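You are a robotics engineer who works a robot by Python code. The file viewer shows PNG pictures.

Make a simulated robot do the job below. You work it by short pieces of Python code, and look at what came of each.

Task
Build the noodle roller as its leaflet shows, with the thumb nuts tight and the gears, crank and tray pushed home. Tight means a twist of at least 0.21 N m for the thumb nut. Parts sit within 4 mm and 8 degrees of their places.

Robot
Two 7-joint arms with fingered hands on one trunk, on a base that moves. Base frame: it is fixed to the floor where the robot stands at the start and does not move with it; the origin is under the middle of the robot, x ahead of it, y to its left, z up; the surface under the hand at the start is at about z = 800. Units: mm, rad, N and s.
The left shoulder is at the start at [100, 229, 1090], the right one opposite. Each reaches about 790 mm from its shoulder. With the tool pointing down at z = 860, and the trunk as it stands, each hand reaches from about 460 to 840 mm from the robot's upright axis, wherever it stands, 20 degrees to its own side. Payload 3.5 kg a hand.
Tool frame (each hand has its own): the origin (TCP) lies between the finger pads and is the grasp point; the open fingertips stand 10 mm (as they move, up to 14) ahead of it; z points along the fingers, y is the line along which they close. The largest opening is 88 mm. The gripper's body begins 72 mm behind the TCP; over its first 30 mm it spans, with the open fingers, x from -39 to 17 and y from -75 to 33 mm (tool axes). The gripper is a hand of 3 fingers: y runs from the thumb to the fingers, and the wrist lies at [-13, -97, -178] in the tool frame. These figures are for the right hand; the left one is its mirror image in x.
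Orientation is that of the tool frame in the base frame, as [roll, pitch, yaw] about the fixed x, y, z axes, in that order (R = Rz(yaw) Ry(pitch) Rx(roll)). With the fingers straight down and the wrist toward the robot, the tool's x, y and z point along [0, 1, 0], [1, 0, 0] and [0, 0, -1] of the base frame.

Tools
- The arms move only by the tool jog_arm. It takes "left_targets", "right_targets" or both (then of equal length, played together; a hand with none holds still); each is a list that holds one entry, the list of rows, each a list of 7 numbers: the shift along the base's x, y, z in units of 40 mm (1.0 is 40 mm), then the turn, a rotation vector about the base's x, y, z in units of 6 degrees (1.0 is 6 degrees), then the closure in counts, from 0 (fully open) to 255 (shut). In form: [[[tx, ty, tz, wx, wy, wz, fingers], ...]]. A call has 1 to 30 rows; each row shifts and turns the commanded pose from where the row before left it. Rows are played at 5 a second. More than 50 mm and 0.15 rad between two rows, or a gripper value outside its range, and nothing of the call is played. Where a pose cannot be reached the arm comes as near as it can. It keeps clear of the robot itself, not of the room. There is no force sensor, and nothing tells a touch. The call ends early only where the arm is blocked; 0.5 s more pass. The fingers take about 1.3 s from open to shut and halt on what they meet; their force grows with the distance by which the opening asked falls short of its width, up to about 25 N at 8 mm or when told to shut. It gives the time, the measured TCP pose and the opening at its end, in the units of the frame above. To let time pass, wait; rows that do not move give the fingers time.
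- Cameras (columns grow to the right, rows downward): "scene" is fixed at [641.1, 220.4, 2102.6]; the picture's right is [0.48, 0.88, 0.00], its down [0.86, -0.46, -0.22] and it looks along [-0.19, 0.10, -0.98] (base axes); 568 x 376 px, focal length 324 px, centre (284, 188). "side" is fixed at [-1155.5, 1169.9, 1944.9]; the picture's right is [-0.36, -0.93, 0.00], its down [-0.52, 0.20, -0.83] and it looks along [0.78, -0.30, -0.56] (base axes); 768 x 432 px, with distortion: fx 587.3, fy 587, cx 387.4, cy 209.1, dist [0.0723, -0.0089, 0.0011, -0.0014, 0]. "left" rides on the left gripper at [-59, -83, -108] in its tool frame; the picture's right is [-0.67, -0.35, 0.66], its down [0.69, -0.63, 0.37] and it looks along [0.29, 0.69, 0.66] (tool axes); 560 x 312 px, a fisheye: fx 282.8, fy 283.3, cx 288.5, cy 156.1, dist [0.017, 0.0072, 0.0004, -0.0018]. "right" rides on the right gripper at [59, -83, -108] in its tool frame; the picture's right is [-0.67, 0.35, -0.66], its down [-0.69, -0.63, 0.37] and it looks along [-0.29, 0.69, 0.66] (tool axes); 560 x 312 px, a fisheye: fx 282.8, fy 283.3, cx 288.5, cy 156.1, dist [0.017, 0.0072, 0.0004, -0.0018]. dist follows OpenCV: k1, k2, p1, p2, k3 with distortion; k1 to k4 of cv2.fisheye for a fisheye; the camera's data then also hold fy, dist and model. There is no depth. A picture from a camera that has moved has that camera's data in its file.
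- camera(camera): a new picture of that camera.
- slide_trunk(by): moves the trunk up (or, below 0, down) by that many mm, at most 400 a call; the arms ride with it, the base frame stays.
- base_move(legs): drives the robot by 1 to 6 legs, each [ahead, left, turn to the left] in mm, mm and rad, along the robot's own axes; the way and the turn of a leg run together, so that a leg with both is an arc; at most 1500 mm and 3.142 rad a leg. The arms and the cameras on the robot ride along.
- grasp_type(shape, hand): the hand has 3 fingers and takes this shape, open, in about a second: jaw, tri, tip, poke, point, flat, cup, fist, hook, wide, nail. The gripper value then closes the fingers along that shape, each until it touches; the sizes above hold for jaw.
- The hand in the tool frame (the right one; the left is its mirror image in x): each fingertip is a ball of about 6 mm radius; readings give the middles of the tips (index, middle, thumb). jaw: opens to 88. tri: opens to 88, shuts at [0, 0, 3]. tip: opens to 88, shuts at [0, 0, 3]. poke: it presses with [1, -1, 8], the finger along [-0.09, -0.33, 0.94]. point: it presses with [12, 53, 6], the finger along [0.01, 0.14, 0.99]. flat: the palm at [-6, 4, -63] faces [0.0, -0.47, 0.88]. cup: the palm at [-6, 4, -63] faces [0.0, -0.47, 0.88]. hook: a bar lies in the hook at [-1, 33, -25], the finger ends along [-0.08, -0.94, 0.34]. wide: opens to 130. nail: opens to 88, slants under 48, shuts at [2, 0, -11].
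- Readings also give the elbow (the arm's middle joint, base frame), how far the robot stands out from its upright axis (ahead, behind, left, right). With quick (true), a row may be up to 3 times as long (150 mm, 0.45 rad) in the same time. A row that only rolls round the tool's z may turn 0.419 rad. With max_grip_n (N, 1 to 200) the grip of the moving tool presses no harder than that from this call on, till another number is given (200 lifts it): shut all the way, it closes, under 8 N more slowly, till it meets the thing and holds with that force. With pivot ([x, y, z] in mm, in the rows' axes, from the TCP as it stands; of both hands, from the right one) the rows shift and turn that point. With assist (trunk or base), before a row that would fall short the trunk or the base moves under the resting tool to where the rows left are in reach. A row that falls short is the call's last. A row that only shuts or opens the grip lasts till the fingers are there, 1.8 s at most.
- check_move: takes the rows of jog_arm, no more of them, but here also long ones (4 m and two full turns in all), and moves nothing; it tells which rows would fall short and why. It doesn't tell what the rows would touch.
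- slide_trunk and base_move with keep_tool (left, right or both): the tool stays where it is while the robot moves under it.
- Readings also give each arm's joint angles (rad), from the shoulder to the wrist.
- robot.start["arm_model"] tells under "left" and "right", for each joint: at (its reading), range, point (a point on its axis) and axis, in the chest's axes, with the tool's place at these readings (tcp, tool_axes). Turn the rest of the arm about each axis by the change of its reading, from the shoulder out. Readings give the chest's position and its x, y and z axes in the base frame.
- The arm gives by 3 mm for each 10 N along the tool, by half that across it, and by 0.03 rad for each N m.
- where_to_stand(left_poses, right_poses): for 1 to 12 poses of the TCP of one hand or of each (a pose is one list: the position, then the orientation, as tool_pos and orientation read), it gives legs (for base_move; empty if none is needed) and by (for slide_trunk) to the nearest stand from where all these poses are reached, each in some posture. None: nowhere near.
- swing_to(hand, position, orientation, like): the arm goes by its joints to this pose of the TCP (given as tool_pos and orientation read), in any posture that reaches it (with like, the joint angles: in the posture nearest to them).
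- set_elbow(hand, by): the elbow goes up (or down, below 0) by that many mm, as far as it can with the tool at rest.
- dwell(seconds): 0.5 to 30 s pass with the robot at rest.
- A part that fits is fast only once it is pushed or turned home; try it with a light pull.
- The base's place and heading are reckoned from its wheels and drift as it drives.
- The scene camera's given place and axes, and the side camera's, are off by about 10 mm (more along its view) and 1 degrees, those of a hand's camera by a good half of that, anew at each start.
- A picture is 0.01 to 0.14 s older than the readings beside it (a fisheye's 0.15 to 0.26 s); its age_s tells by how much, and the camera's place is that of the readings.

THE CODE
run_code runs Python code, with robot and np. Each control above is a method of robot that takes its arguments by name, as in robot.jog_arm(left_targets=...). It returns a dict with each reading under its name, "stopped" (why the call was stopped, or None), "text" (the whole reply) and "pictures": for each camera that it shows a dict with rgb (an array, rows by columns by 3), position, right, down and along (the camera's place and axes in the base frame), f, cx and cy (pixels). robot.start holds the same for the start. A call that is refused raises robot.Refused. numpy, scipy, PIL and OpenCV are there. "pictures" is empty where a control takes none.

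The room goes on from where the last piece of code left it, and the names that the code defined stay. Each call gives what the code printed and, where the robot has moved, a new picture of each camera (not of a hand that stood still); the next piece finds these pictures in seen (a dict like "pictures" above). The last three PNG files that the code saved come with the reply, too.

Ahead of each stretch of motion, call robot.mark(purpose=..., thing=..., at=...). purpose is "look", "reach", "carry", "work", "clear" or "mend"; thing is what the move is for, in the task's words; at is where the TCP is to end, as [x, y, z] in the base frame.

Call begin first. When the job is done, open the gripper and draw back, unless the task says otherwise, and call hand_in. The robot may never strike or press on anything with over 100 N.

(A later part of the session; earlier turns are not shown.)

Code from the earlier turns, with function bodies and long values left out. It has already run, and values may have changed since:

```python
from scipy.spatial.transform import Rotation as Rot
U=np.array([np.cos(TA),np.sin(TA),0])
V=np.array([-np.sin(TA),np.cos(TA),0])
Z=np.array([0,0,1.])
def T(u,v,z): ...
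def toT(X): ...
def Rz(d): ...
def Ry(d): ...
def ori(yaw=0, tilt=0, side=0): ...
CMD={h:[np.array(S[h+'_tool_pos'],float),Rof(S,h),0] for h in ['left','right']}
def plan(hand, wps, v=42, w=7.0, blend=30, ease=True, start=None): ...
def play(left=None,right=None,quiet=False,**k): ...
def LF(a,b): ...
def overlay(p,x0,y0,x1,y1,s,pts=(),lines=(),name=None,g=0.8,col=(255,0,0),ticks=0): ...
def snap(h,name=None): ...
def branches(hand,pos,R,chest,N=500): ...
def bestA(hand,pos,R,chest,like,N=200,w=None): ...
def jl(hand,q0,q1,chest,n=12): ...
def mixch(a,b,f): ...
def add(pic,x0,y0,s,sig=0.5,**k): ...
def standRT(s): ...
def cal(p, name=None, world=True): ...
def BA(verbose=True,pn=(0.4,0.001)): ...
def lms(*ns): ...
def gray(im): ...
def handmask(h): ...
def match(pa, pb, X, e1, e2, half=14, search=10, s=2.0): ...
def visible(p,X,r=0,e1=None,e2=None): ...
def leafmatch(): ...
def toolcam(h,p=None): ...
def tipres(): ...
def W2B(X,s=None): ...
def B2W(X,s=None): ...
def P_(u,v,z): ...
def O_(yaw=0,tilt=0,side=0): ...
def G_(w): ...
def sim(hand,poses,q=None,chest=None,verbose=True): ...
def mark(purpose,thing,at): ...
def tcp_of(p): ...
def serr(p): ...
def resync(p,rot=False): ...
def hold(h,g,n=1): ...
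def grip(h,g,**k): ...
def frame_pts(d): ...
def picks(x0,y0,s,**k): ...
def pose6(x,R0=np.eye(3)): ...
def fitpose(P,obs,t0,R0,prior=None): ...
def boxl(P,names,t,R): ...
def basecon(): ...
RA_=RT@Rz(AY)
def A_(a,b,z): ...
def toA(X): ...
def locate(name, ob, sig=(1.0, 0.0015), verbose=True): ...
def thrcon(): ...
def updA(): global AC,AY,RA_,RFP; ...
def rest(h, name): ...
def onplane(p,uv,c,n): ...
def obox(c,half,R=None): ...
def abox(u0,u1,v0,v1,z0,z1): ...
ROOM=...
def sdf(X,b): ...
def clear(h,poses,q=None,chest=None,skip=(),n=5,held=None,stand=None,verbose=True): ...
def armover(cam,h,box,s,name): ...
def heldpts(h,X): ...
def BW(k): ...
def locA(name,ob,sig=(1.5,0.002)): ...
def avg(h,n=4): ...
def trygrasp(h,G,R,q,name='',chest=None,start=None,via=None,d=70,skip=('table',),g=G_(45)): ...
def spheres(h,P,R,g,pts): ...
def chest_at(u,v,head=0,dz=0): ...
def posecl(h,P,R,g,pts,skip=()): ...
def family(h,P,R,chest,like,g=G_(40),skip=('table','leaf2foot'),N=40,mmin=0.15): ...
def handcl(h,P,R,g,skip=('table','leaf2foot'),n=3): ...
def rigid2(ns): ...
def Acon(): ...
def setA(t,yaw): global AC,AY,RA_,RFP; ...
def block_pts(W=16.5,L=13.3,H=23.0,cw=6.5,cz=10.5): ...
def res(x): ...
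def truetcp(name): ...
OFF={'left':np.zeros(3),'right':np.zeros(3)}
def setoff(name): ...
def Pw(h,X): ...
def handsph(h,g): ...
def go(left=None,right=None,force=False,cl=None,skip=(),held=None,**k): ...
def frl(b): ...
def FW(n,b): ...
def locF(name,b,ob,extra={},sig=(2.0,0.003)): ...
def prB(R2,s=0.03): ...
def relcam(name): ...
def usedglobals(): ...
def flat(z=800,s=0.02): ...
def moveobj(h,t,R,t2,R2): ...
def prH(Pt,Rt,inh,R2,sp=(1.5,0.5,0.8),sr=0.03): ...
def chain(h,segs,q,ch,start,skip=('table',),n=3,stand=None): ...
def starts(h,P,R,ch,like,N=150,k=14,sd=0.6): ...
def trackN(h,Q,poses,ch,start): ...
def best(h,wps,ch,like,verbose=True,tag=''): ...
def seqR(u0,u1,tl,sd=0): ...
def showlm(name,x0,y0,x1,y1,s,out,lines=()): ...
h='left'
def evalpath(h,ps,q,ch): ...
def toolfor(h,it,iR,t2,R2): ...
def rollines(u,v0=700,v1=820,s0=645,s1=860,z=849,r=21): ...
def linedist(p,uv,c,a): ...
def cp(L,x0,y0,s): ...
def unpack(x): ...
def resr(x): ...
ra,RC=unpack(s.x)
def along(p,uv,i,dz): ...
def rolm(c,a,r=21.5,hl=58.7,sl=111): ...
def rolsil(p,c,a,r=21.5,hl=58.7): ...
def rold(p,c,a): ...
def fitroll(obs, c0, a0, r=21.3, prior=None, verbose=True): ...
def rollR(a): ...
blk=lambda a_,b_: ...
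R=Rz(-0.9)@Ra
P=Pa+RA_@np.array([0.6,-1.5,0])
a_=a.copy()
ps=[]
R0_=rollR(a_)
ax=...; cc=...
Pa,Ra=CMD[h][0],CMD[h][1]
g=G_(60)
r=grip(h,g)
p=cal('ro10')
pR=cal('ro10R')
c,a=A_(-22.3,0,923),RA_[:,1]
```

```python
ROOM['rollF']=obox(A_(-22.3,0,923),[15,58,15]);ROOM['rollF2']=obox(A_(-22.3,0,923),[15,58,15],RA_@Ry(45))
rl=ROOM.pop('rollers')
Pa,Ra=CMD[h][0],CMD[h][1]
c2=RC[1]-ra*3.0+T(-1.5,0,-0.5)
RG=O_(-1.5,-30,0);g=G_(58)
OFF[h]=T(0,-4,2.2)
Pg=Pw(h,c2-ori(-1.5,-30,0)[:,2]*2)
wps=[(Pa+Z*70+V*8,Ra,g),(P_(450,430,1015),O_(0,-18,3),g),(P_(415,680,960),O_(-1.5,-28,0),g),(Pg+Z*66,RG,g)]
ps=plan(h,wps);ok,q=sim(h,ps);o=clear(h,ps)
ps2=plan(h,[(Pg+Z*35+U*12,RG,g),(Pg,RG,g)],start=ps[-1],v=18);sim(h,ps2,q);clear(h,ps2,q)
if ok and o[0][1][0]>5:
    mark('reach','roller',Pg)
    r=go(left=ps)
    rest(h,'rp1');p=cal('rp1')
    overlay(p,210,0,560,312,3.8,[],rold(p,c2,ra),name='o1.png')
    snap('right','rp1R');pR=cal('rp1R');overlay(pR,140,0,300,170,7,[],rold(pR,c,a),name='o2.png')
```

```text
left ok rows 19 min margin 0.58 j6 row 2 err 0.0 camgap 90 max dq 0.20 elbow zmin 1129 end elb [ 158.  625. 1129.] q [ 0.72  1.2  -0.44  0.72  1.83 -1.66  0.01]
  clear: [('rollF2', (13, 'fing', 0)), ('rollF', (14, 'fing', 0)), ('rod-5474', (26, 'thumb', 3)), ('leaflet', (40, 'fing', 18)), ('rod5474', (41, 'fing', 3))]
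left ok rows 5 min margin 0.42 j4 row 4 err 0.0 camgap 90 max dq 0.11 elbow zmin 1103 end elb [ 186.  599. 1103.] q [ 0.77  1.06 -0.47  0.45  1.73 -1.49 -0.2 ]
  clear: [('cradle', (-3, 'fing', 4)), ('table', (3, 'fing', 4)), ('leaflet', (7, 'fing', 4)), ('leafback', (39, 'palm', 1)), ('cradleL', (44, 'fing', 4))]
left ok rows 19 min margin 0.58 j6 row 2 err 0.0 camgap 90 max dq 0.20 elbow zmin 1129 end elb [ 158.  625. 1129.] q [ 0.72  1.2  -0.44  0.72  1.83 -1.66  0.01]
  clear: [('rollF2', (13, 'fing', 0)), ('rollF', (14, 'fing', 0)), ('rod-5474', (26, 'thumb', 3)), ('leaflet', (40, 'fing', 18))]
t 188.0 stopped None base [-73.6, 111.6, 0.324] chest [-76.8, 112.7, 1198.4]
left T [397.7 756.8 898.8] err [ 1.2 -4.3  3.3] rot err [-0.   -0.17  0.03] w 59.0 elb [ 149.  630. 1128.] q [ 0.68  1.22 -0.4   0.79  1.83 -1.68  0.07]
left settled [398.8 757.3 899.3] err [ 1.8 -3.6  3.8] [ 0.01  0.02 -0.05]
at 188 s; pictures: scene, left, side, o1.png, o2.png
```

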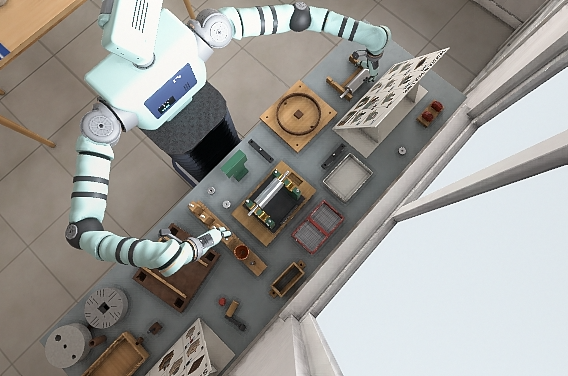

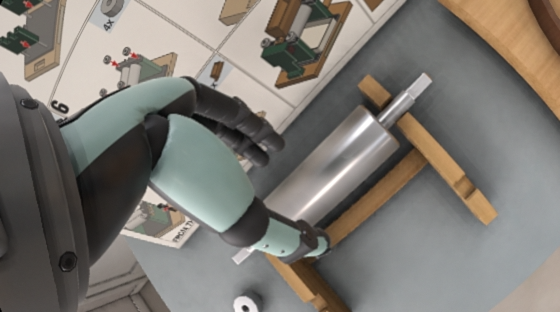

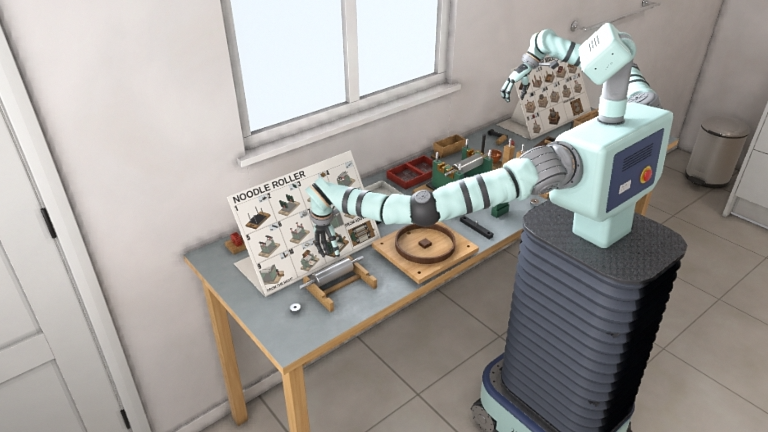

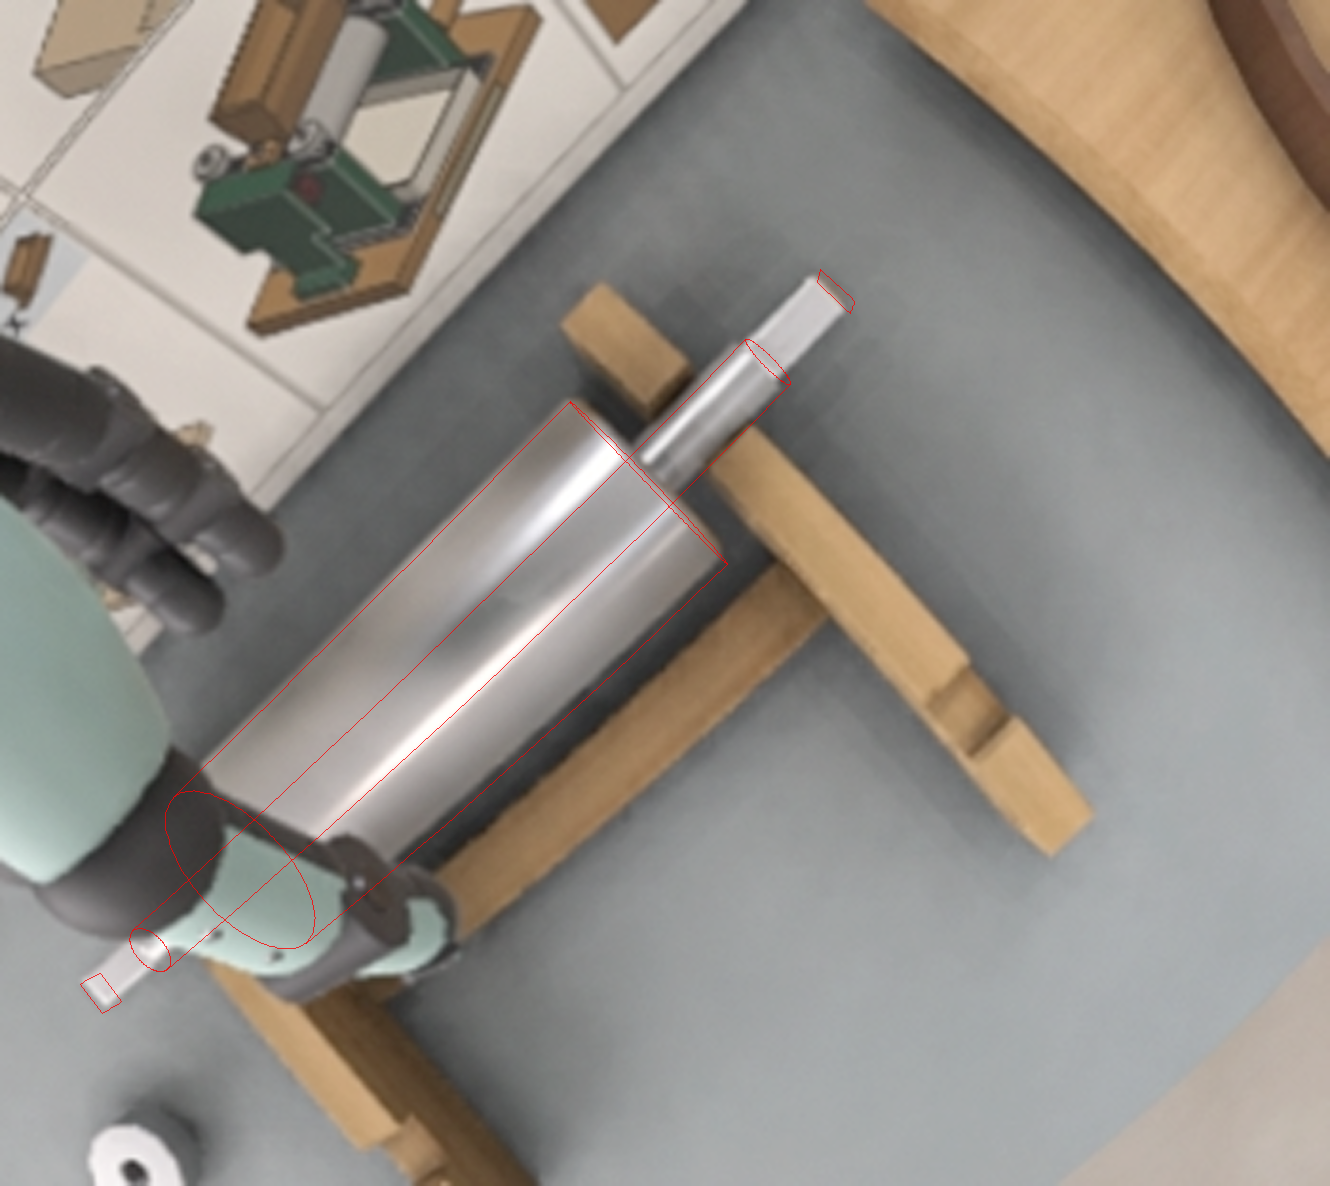

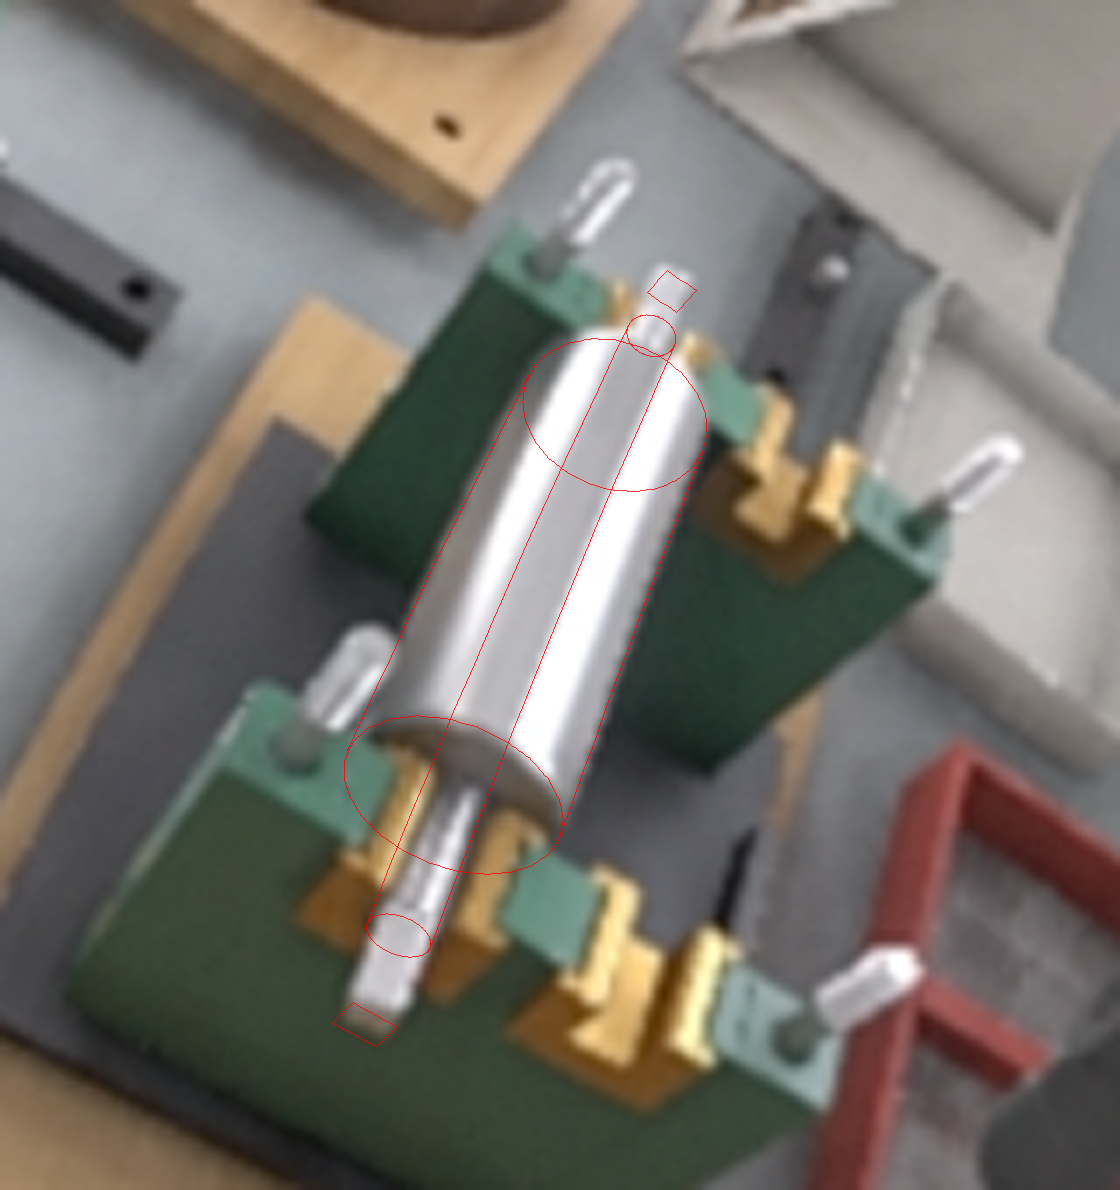

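```python
OFF[h]=T(1.5,-4,3.0)
RG=O_(-1.5,-28,0);g=G_(53)
Pg=Pw(h,c2+V*0.8-ori(-1.5,-28,0)[:,2]*1.5)
ps=plan(h,[(Pg+Z*36+U*10,RG,G_(56)),(Pg,RG,g)],v=18)
r=go(left=ps,cl=5,skip=('table','cradle'))
rest(h,'rp2');p=cal('rp2')
overlay(p,170,0,520,312,3.8,[],rold(p,c2,ra),name='o1.png')
```

```text
left ok rows 5 min margin 0.54 j4 row 4 err 0.0 camgap 90 max dq 0.09 elbow zmin 1097 end elb [ 167.  611. 1097.] q [ 0.69  1.08 -0.41  0.57  1.72 -1.47 -0.15]
  clear: [('leaflet', (10, 'fing', 4)), ('cradleL', (43, 'fing', 4)), ('leafback', (44, 'palm', 1)), ('cradleR', (58, 'fing', 4))]
t 189.3 stopped None base [-73.6, 111.6, 0.324] chest [-76.7, 112.8, 1198.4]
left T [394.5 758.6 829.8] err [-0.2 -3.3  1.5] rot err [-0.   -0.01 -0.03] w 54.1 elb [ 159.  617. 1098.] q [ 0.64  1.11 -0.39  0.66  1.73 -1.48 -0.1 ]
left settled [396.  758.4 831.2] err [ 0.8 -3.3  2.9] [ 0.06 -0.05 -0.11]
at 189 s; pictures: scene, left, side, o1.png
```

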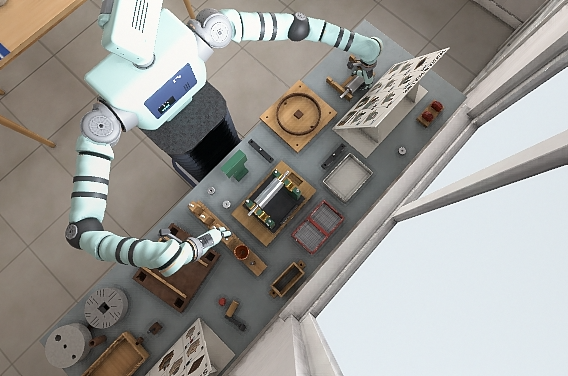

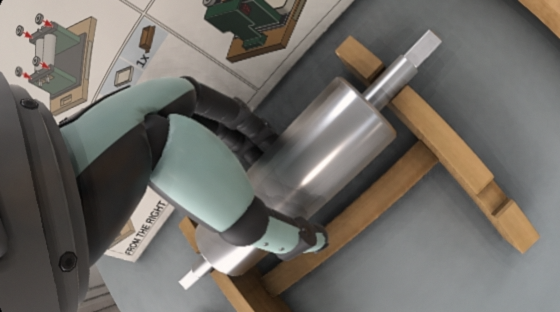

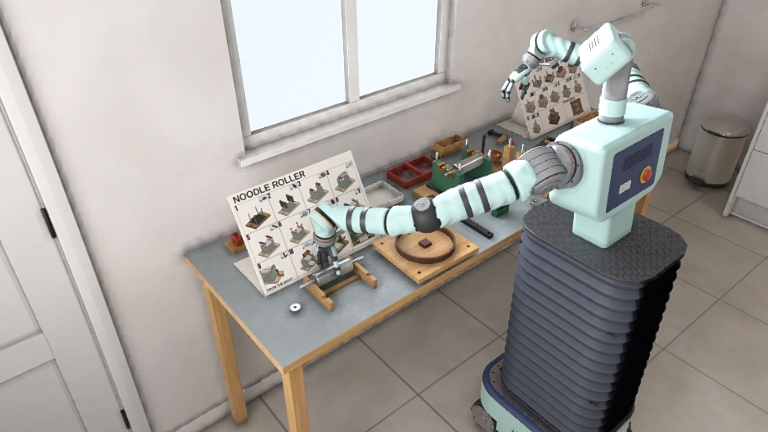

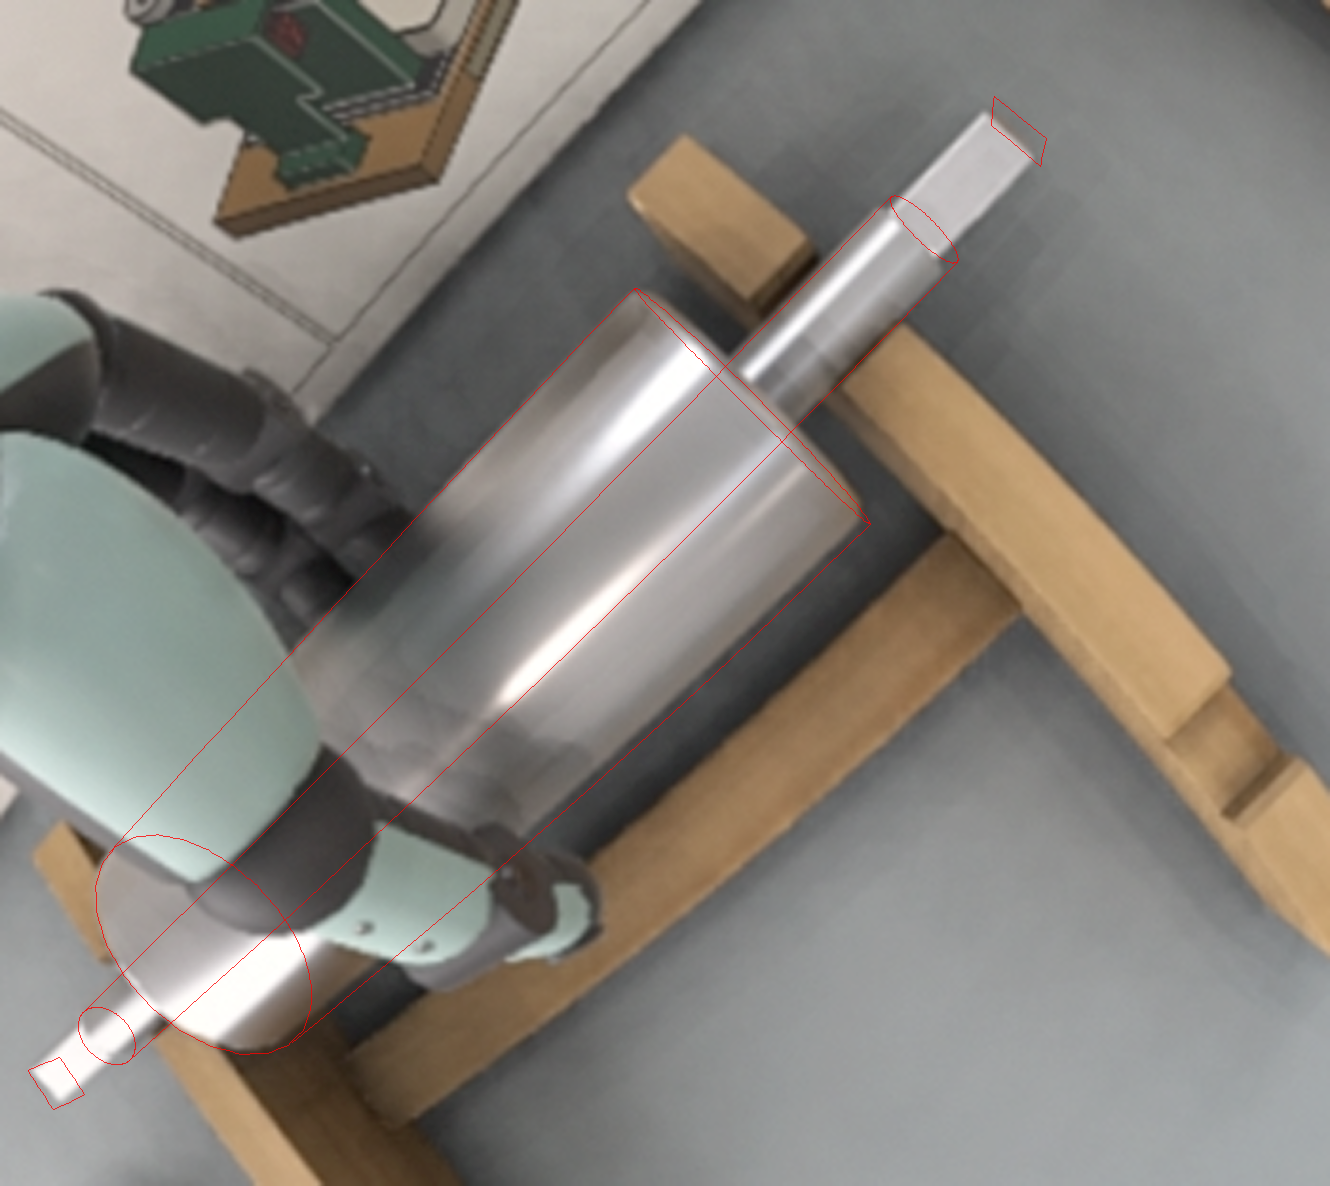

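```python
r=grip(h,255,max_grip_n=17)
rest(h,'rp3')
Pa,Ra=CMD[h][0],CMD[h][1]
mark('carry','roller',A_(22.3,0,924))
r=play(left=[(Pa+Z*dz,Ra,255) for dz in (3,9,18,30)]);print(r['left_fingertips'])
rest(h,'rp4');p=cal('rp4');Pt,Rt=truetcp('rp4')
P2,R2_=truetcp('rp2');it,iR=R2_.T@(c2-P2),R2_.T@rollR(ra);print(it.round(1))
c,a=Pt+Rt@it,Rt@iR[:,1]
overlay(p,170,0,520,312,3.8,[],rold(p,c,a),name='o1.png')
```

```text
t 191.0 stopped None base [-73.6, 111.6, 0.324] chest [-76.5, 113.1, 1198.4]
left T [394.5 758.8 829.4] err [-0.2 -3.1  1.1] rot err [ 0.    0.11 -0.09] w 33.6 elb [ 159.  617. 1098.] q [ 0.64  1.11 -0.39  0.66  1.73 -1.48 -0.1 ]
[[-5.8, 24.2, 3.7], [8.7, 24.9, 3.2], [0.7, -24.3, 2.9]]
left settled [396.  758.6 830.8] err [ 0.9 -3.2  2.5] [ 0.04 -0.04 -0.1 ]
t 193.1 stopped None base [-73.6, 111.6, 0.324] chest [-76.0, 114.5, 1197.6]
left T [394.1 757.4 859.4] err [-0.6 -4.5  1.1] rot err [-0.11  0.11 -0.09] w 33.7 elb [ 144.  630. 1111.] q [ 0.61  1.18 -0.37  0.79  1.78 -1.56  0.  ]
[[-5.3, 24.1, 3.3], [9.4, 25.3, 4.3], [0.4, -22.5, 3.4]]
left settled [396.1 757.7 858.9] err [ 1.  -4.   0.6] [ 0.07  0.   -0.1 ]
[-1.4  0.6  1.1]
at 193 s; pictures: scene, left, side, o1.png
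```

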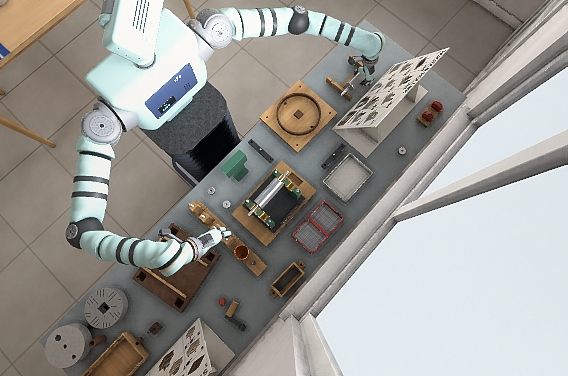

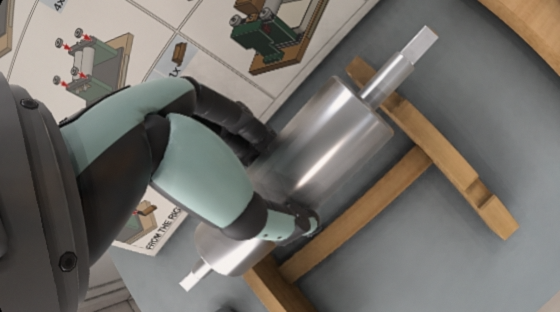

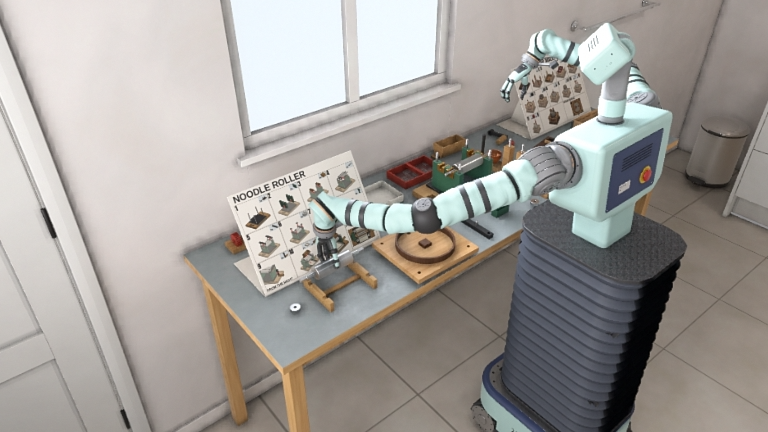

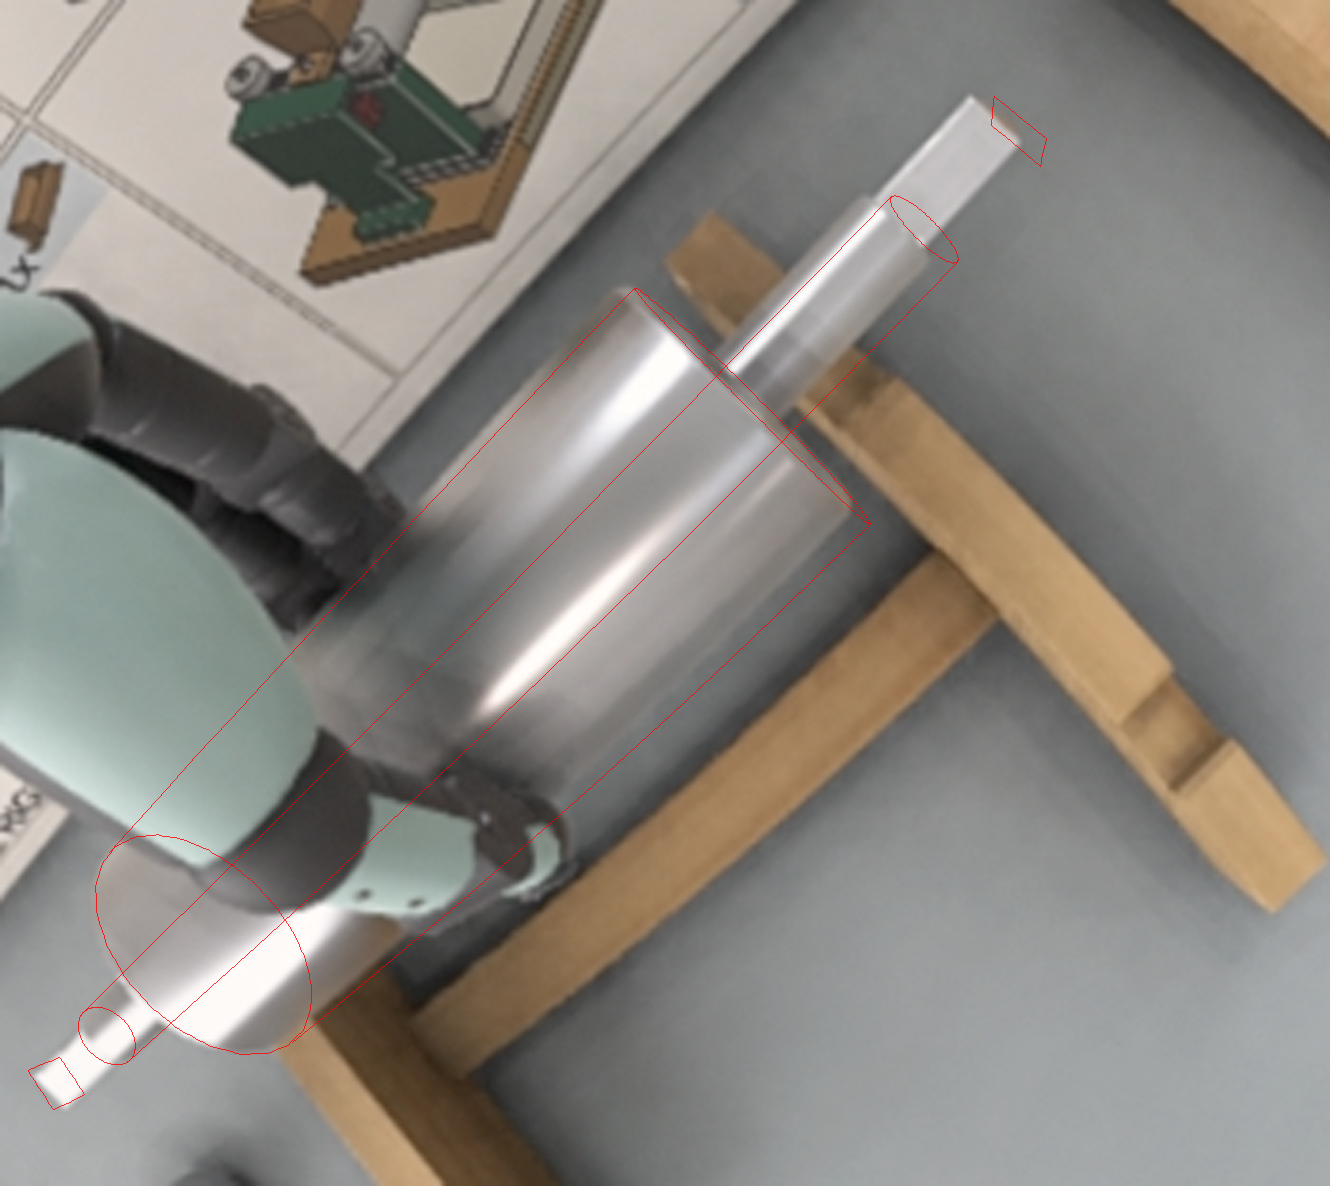

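```python
OFF[h]=T(1.2,-3.2,1.5)
it=it+np.array([0,0.8,0])
t2=A_(22.3,0,970);R2=RA_.copy()
P,R=toolfor(h,it,iR,t2,R2)
held=np.array([it+iR@x for x in [[0,109,0],[0,-109,0],[0,85,-6],[0,-85,-6]]+[[21*np.cos(t),y,21*np.sin(t)] for y in (-58,0,58) for t in np.arange(8)*np.pi/4]])
Pa,Ra=CMD[h][0],CMD[h][1]
wps=[(Pa+Z*50-V*5,Ra,None),(P_(425,600,990),R,None),(P_(475,410,1020),R,None),(P+Z*48+V*20,R,None),(P,R,None)]
ps=plan(h,wps,v=36,blend=45)
r=go(left=ps,held=held,cl=5,skip=('cradle','cradleL','cradleR'))
print(r['left_fingertips']);rest(h,'rp5');p=cal('rp5');Pt,Rt=truetcp('rp5');snap('right','rp5R')
c,a=Pt+Rt@it,Rt@iR[:,1]
overlay(p,170,0,520,312,3.8,[],rold(p,c,a)+blk(22.3,-74.5)+blk(22.3,74.5),name='o1.png')
pR=cal('rp5R');overlay(pR,160,0,320,170,7,[],rold(pR,c,a)+blk(22.3,-74.5)+blk(22.3,74.5),name='o2.png')
```

```text
left ok rows 22 min margin 0.71 j2 row 21 err 0.0 camgap 92 max dq 0.16 elbow zmin 1115 end elb [ 319.  356. 1149.] q [ 1.42  0.31 -0.98  1.04  1.74 -1.95  1.57]
  clear: [('rod5474', (12, 'held', 21)), ('frameL', (16, 'held', 21)), ('rod54-74', (18, 'held', 21)), ('frameR', (18, 'held', 21))]
t 198.7 stopped None base [-73.6, 111.6, 0.324] chest [-74.7, 112.2, 1196.9]
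left T [515.1 126.4 972.9] err [ 1.5 -5.3  2.8] rot err [ 0.17  0.05 -0.2 ] w 33.7 elb [ 320.  355. 1160.] q [ 1.45  0.32 -1.01  1.05  1.77 -1.94  1.58]
[[-5.3, 24.1, 3.3], [9.4, 25.3, 4.3], [1.5, -22.7, 1.7]]
left settled [515.  127.1 972.5] err [ 1.3 -4.4  2.4] [ 0.15  0.11 -0.21]
at 199 s; pictures: scene, left, side, o1.png, o2.png
```

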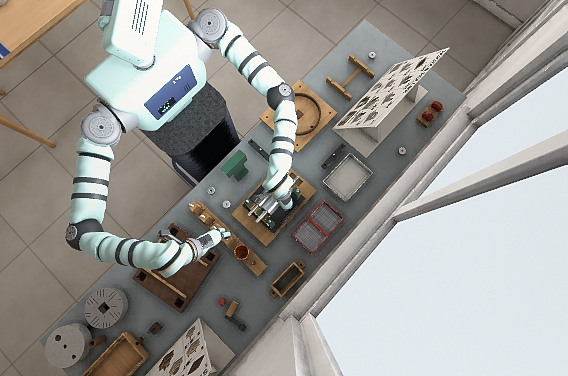

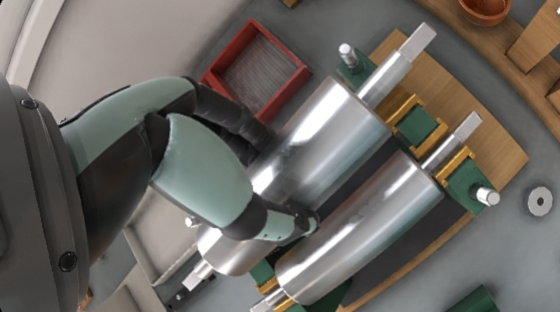

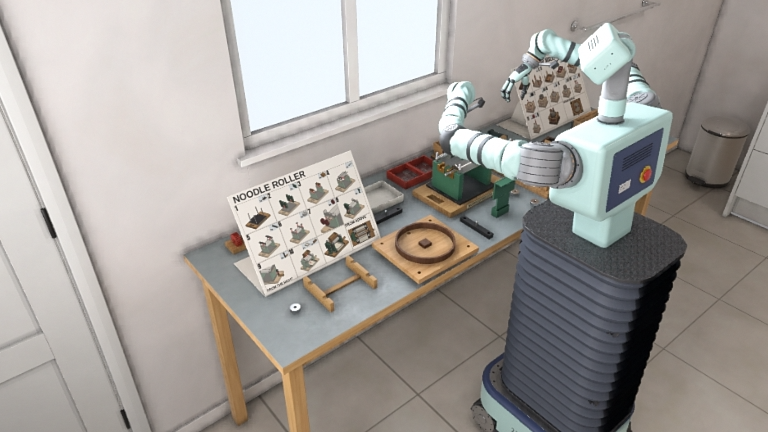

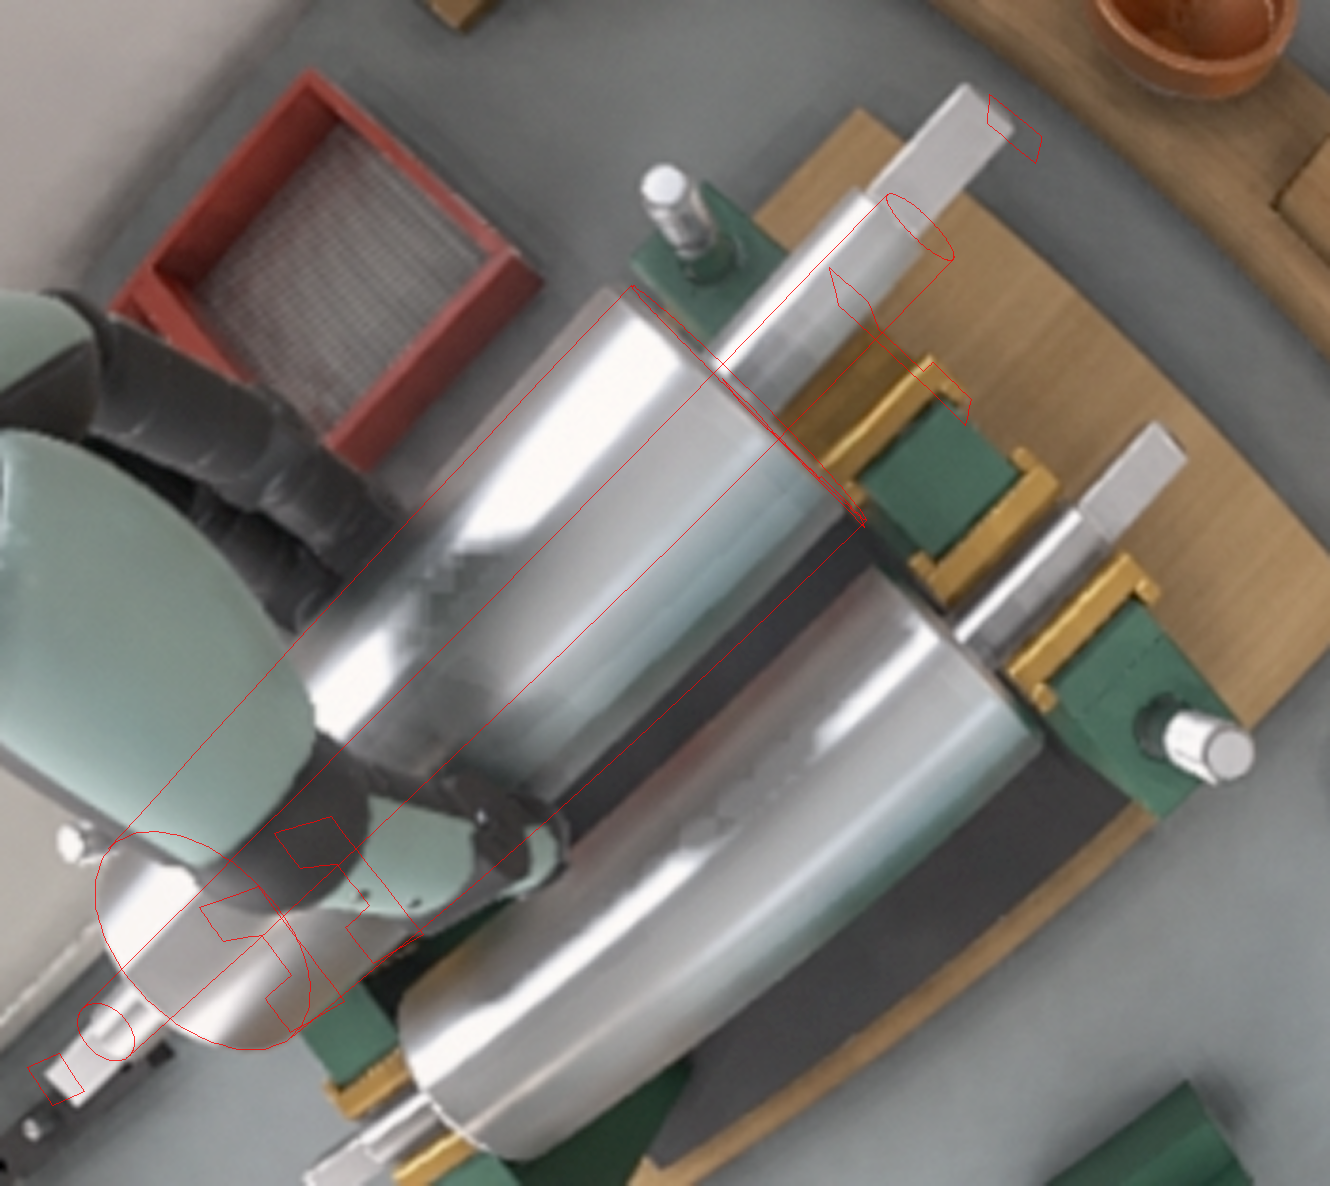

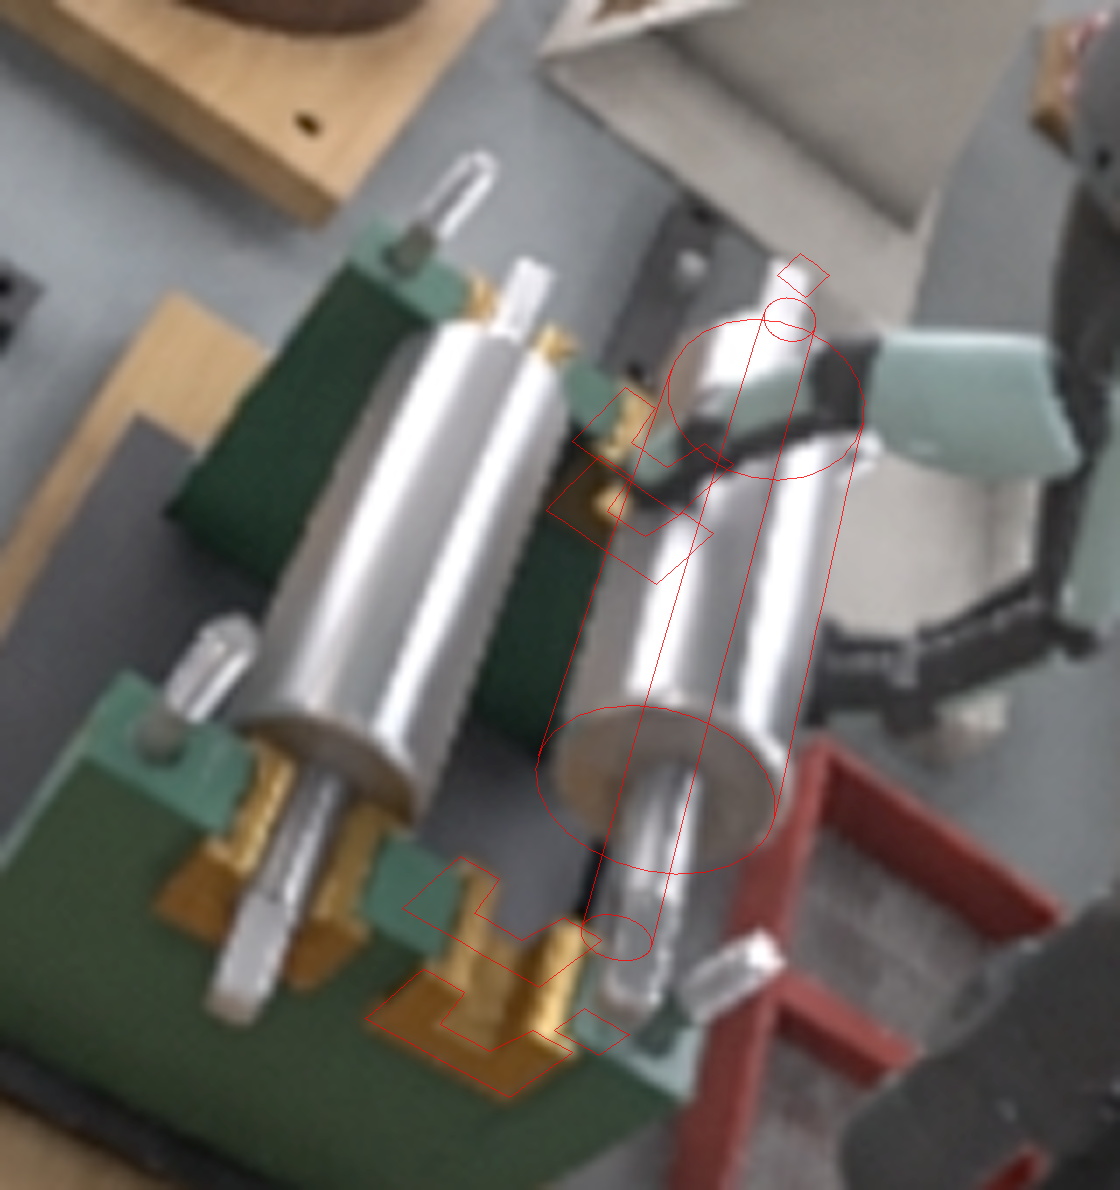

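```python
A=(170,0,3.8);B=(160,0,7)
ex={tuple(BW(k)):v for k,v in picks(*A,rBR=(663,185),rFR=(1228,755),rBL=(70,845),wBR=(860,110),pFL=(660,1168)).items()}
locF('rp5',-74.5,picks(*A,mBL=(948,395),mBR=(1020,470),mFR=(930,558),mFL=(860,475),tBL=(703,180),tFL=(628,262),tFR=(1160,822)),ex,sig=(3,0.003))
Pt,Rt=truetcp('rp5');print('true-cmd',toT(Pt-B2W(CMD[h][0])).round(1))
obS=dict(sil=cp([(865,575),(700,735),(580,850),(410,990),(1035,750),(860,910),(700,1045),(545,1155)],*A),shaft=cp([(950,625),(1075,508),(1110,550),(992,667)],*A),
 circ=[(cp([(398,1020),(420,1090),(470,1145),(515,1160)],*A),57.8,21),(cp([(955,640),(890,575),(1035,725)],*A),-58,21)],pt=[(cp([(1156,421)],*A),-109,4.4,4.4),(cp([(1187,458)],*A),-109,-4.4,4.4)])
obSR=dict(sil=cp([(240,705),(310,540),(395,360),(425,815),(490,660),(560,450)],*B),pt=[(cp([(230,1010)],*B),-109,0,0),(cp([(530,268)],*B),109,0,3)])
cS,aS=fitroll({'rp5':obS,'rp5R':obSR},A_(-22.3,0,923),RA_[:,1],r=21.1);print('seated',toA(cS).round(1),(aS@RA_).round(3))
ob=dict(sil=cp([(600,295),(520,385),(420,495),(845,515),(700,655),(560,790),(400,950),(320,1020)],*A),shaft=cp([(712,340),(850,190),(915,255),(780,405)],*A),
 circ=[(cp([(103,935),(130,990),(175,1030),(240,1050)],*A),57.8,21),(cp([(720,370),(630,295),(830,480)],*A),-58,21)],pt=[(cp([(47,1078)],*A),109,4.4,4.4),(cp([(77,1107)],*A),109,-4.4,4.4),(cp([(965,83)],*A),-109,4.4,4.4),(cp([(1015,128)],*A),-109,-4.4,4.4)])
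obR=dict(sil=cp([(560,735),(590,620),(615,530),(790,790),(825,640),(860,470)],*B),circ=[(cp([(555,770),(575,820),(620,860),(700,865),(770,830)],*B),-58,21)],pt=[(cp([(628,1010)],*B),-109,0,0),(cp([(792,268)],*B),109,0,3)])
c,a=fitroll({'rp5':ob,'rp5R':obR},c,a,r=21.1);print('held',toA(c).round(1),(a@RA_).round(3),(Rt.T@(c-Pt)).round(1))
```

```text
locate rp5 [-0.4 -0.4 -0.9] [-0.15 -0.12  0.01] rms px 0.99
true-cmd [ 0.8 -4.4  1.6]
rms 1.15 [469.8 127.  924.8] yaw 1.15 pitch 2.30 [-0.1 -0.4 -1.6 -0.5 -1.6 -1.4 -0.1 -0.6 -1.5 -3.5 -0.7 -1.4  0.4  1.1  1.2  0.3  0.   0.2  1.2 -1.2 -0.4  0.4 -0.2 -1.3 -0.4  0.3 -0.   1.  -0.5 -0.1 -0.3  2.9 -0.9]
seated [-23.4   0.7 924.8] [-0.007  0.999  0.04 ]
rms 1.13 [515.4 125.9 972.1] yaw 2.05 pitch -1.02 [-0.8 -0.7 -0.   0.2 -1.4 -1.8  0.3 -0.   0.6  0.3 -1.  -0.7  0.7  1.7  1.4  0.3  1.1  0.3  0.5 -1.5 -1.  -2.4  1.5 -1.2 -2.   0.  -3.  -0.1  0.2  0.3 -0.1  1.2  2.1
  0.4  0.1  1.2  0.   0.8 -1.2  1.5  0.7 -0.3]
held [ 22.1  -1.  972.1] [-0.023  1.    -0.018] [-1.3  0.6 -0.8]
at 199 s; pictures: none, as the robot has not moved
```

```python
p=cal('rp5');c0_,a0_=A_(-22.3,0,923),RA_[:,1]
overlay(p,225,225,345,312,11,[],rold(p,c0_,a0_)+blk(-22.3,74.5),name='o1.png')
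overlay(p,390,95,510,220,9,[],rold(p,c0_,a0_)+blk(-22.3,-74.5),name='o2.png')
pR=cal('rp1R');overlay(pR,200,25,270,85,16,[],rold(pR,c0_,a0_)+blk(-22.3,74.5)+blk(22.3,74.5),name='o3.png')
```

```text
at 199 s; pictures: o1.png, o2.png, o3.png
```

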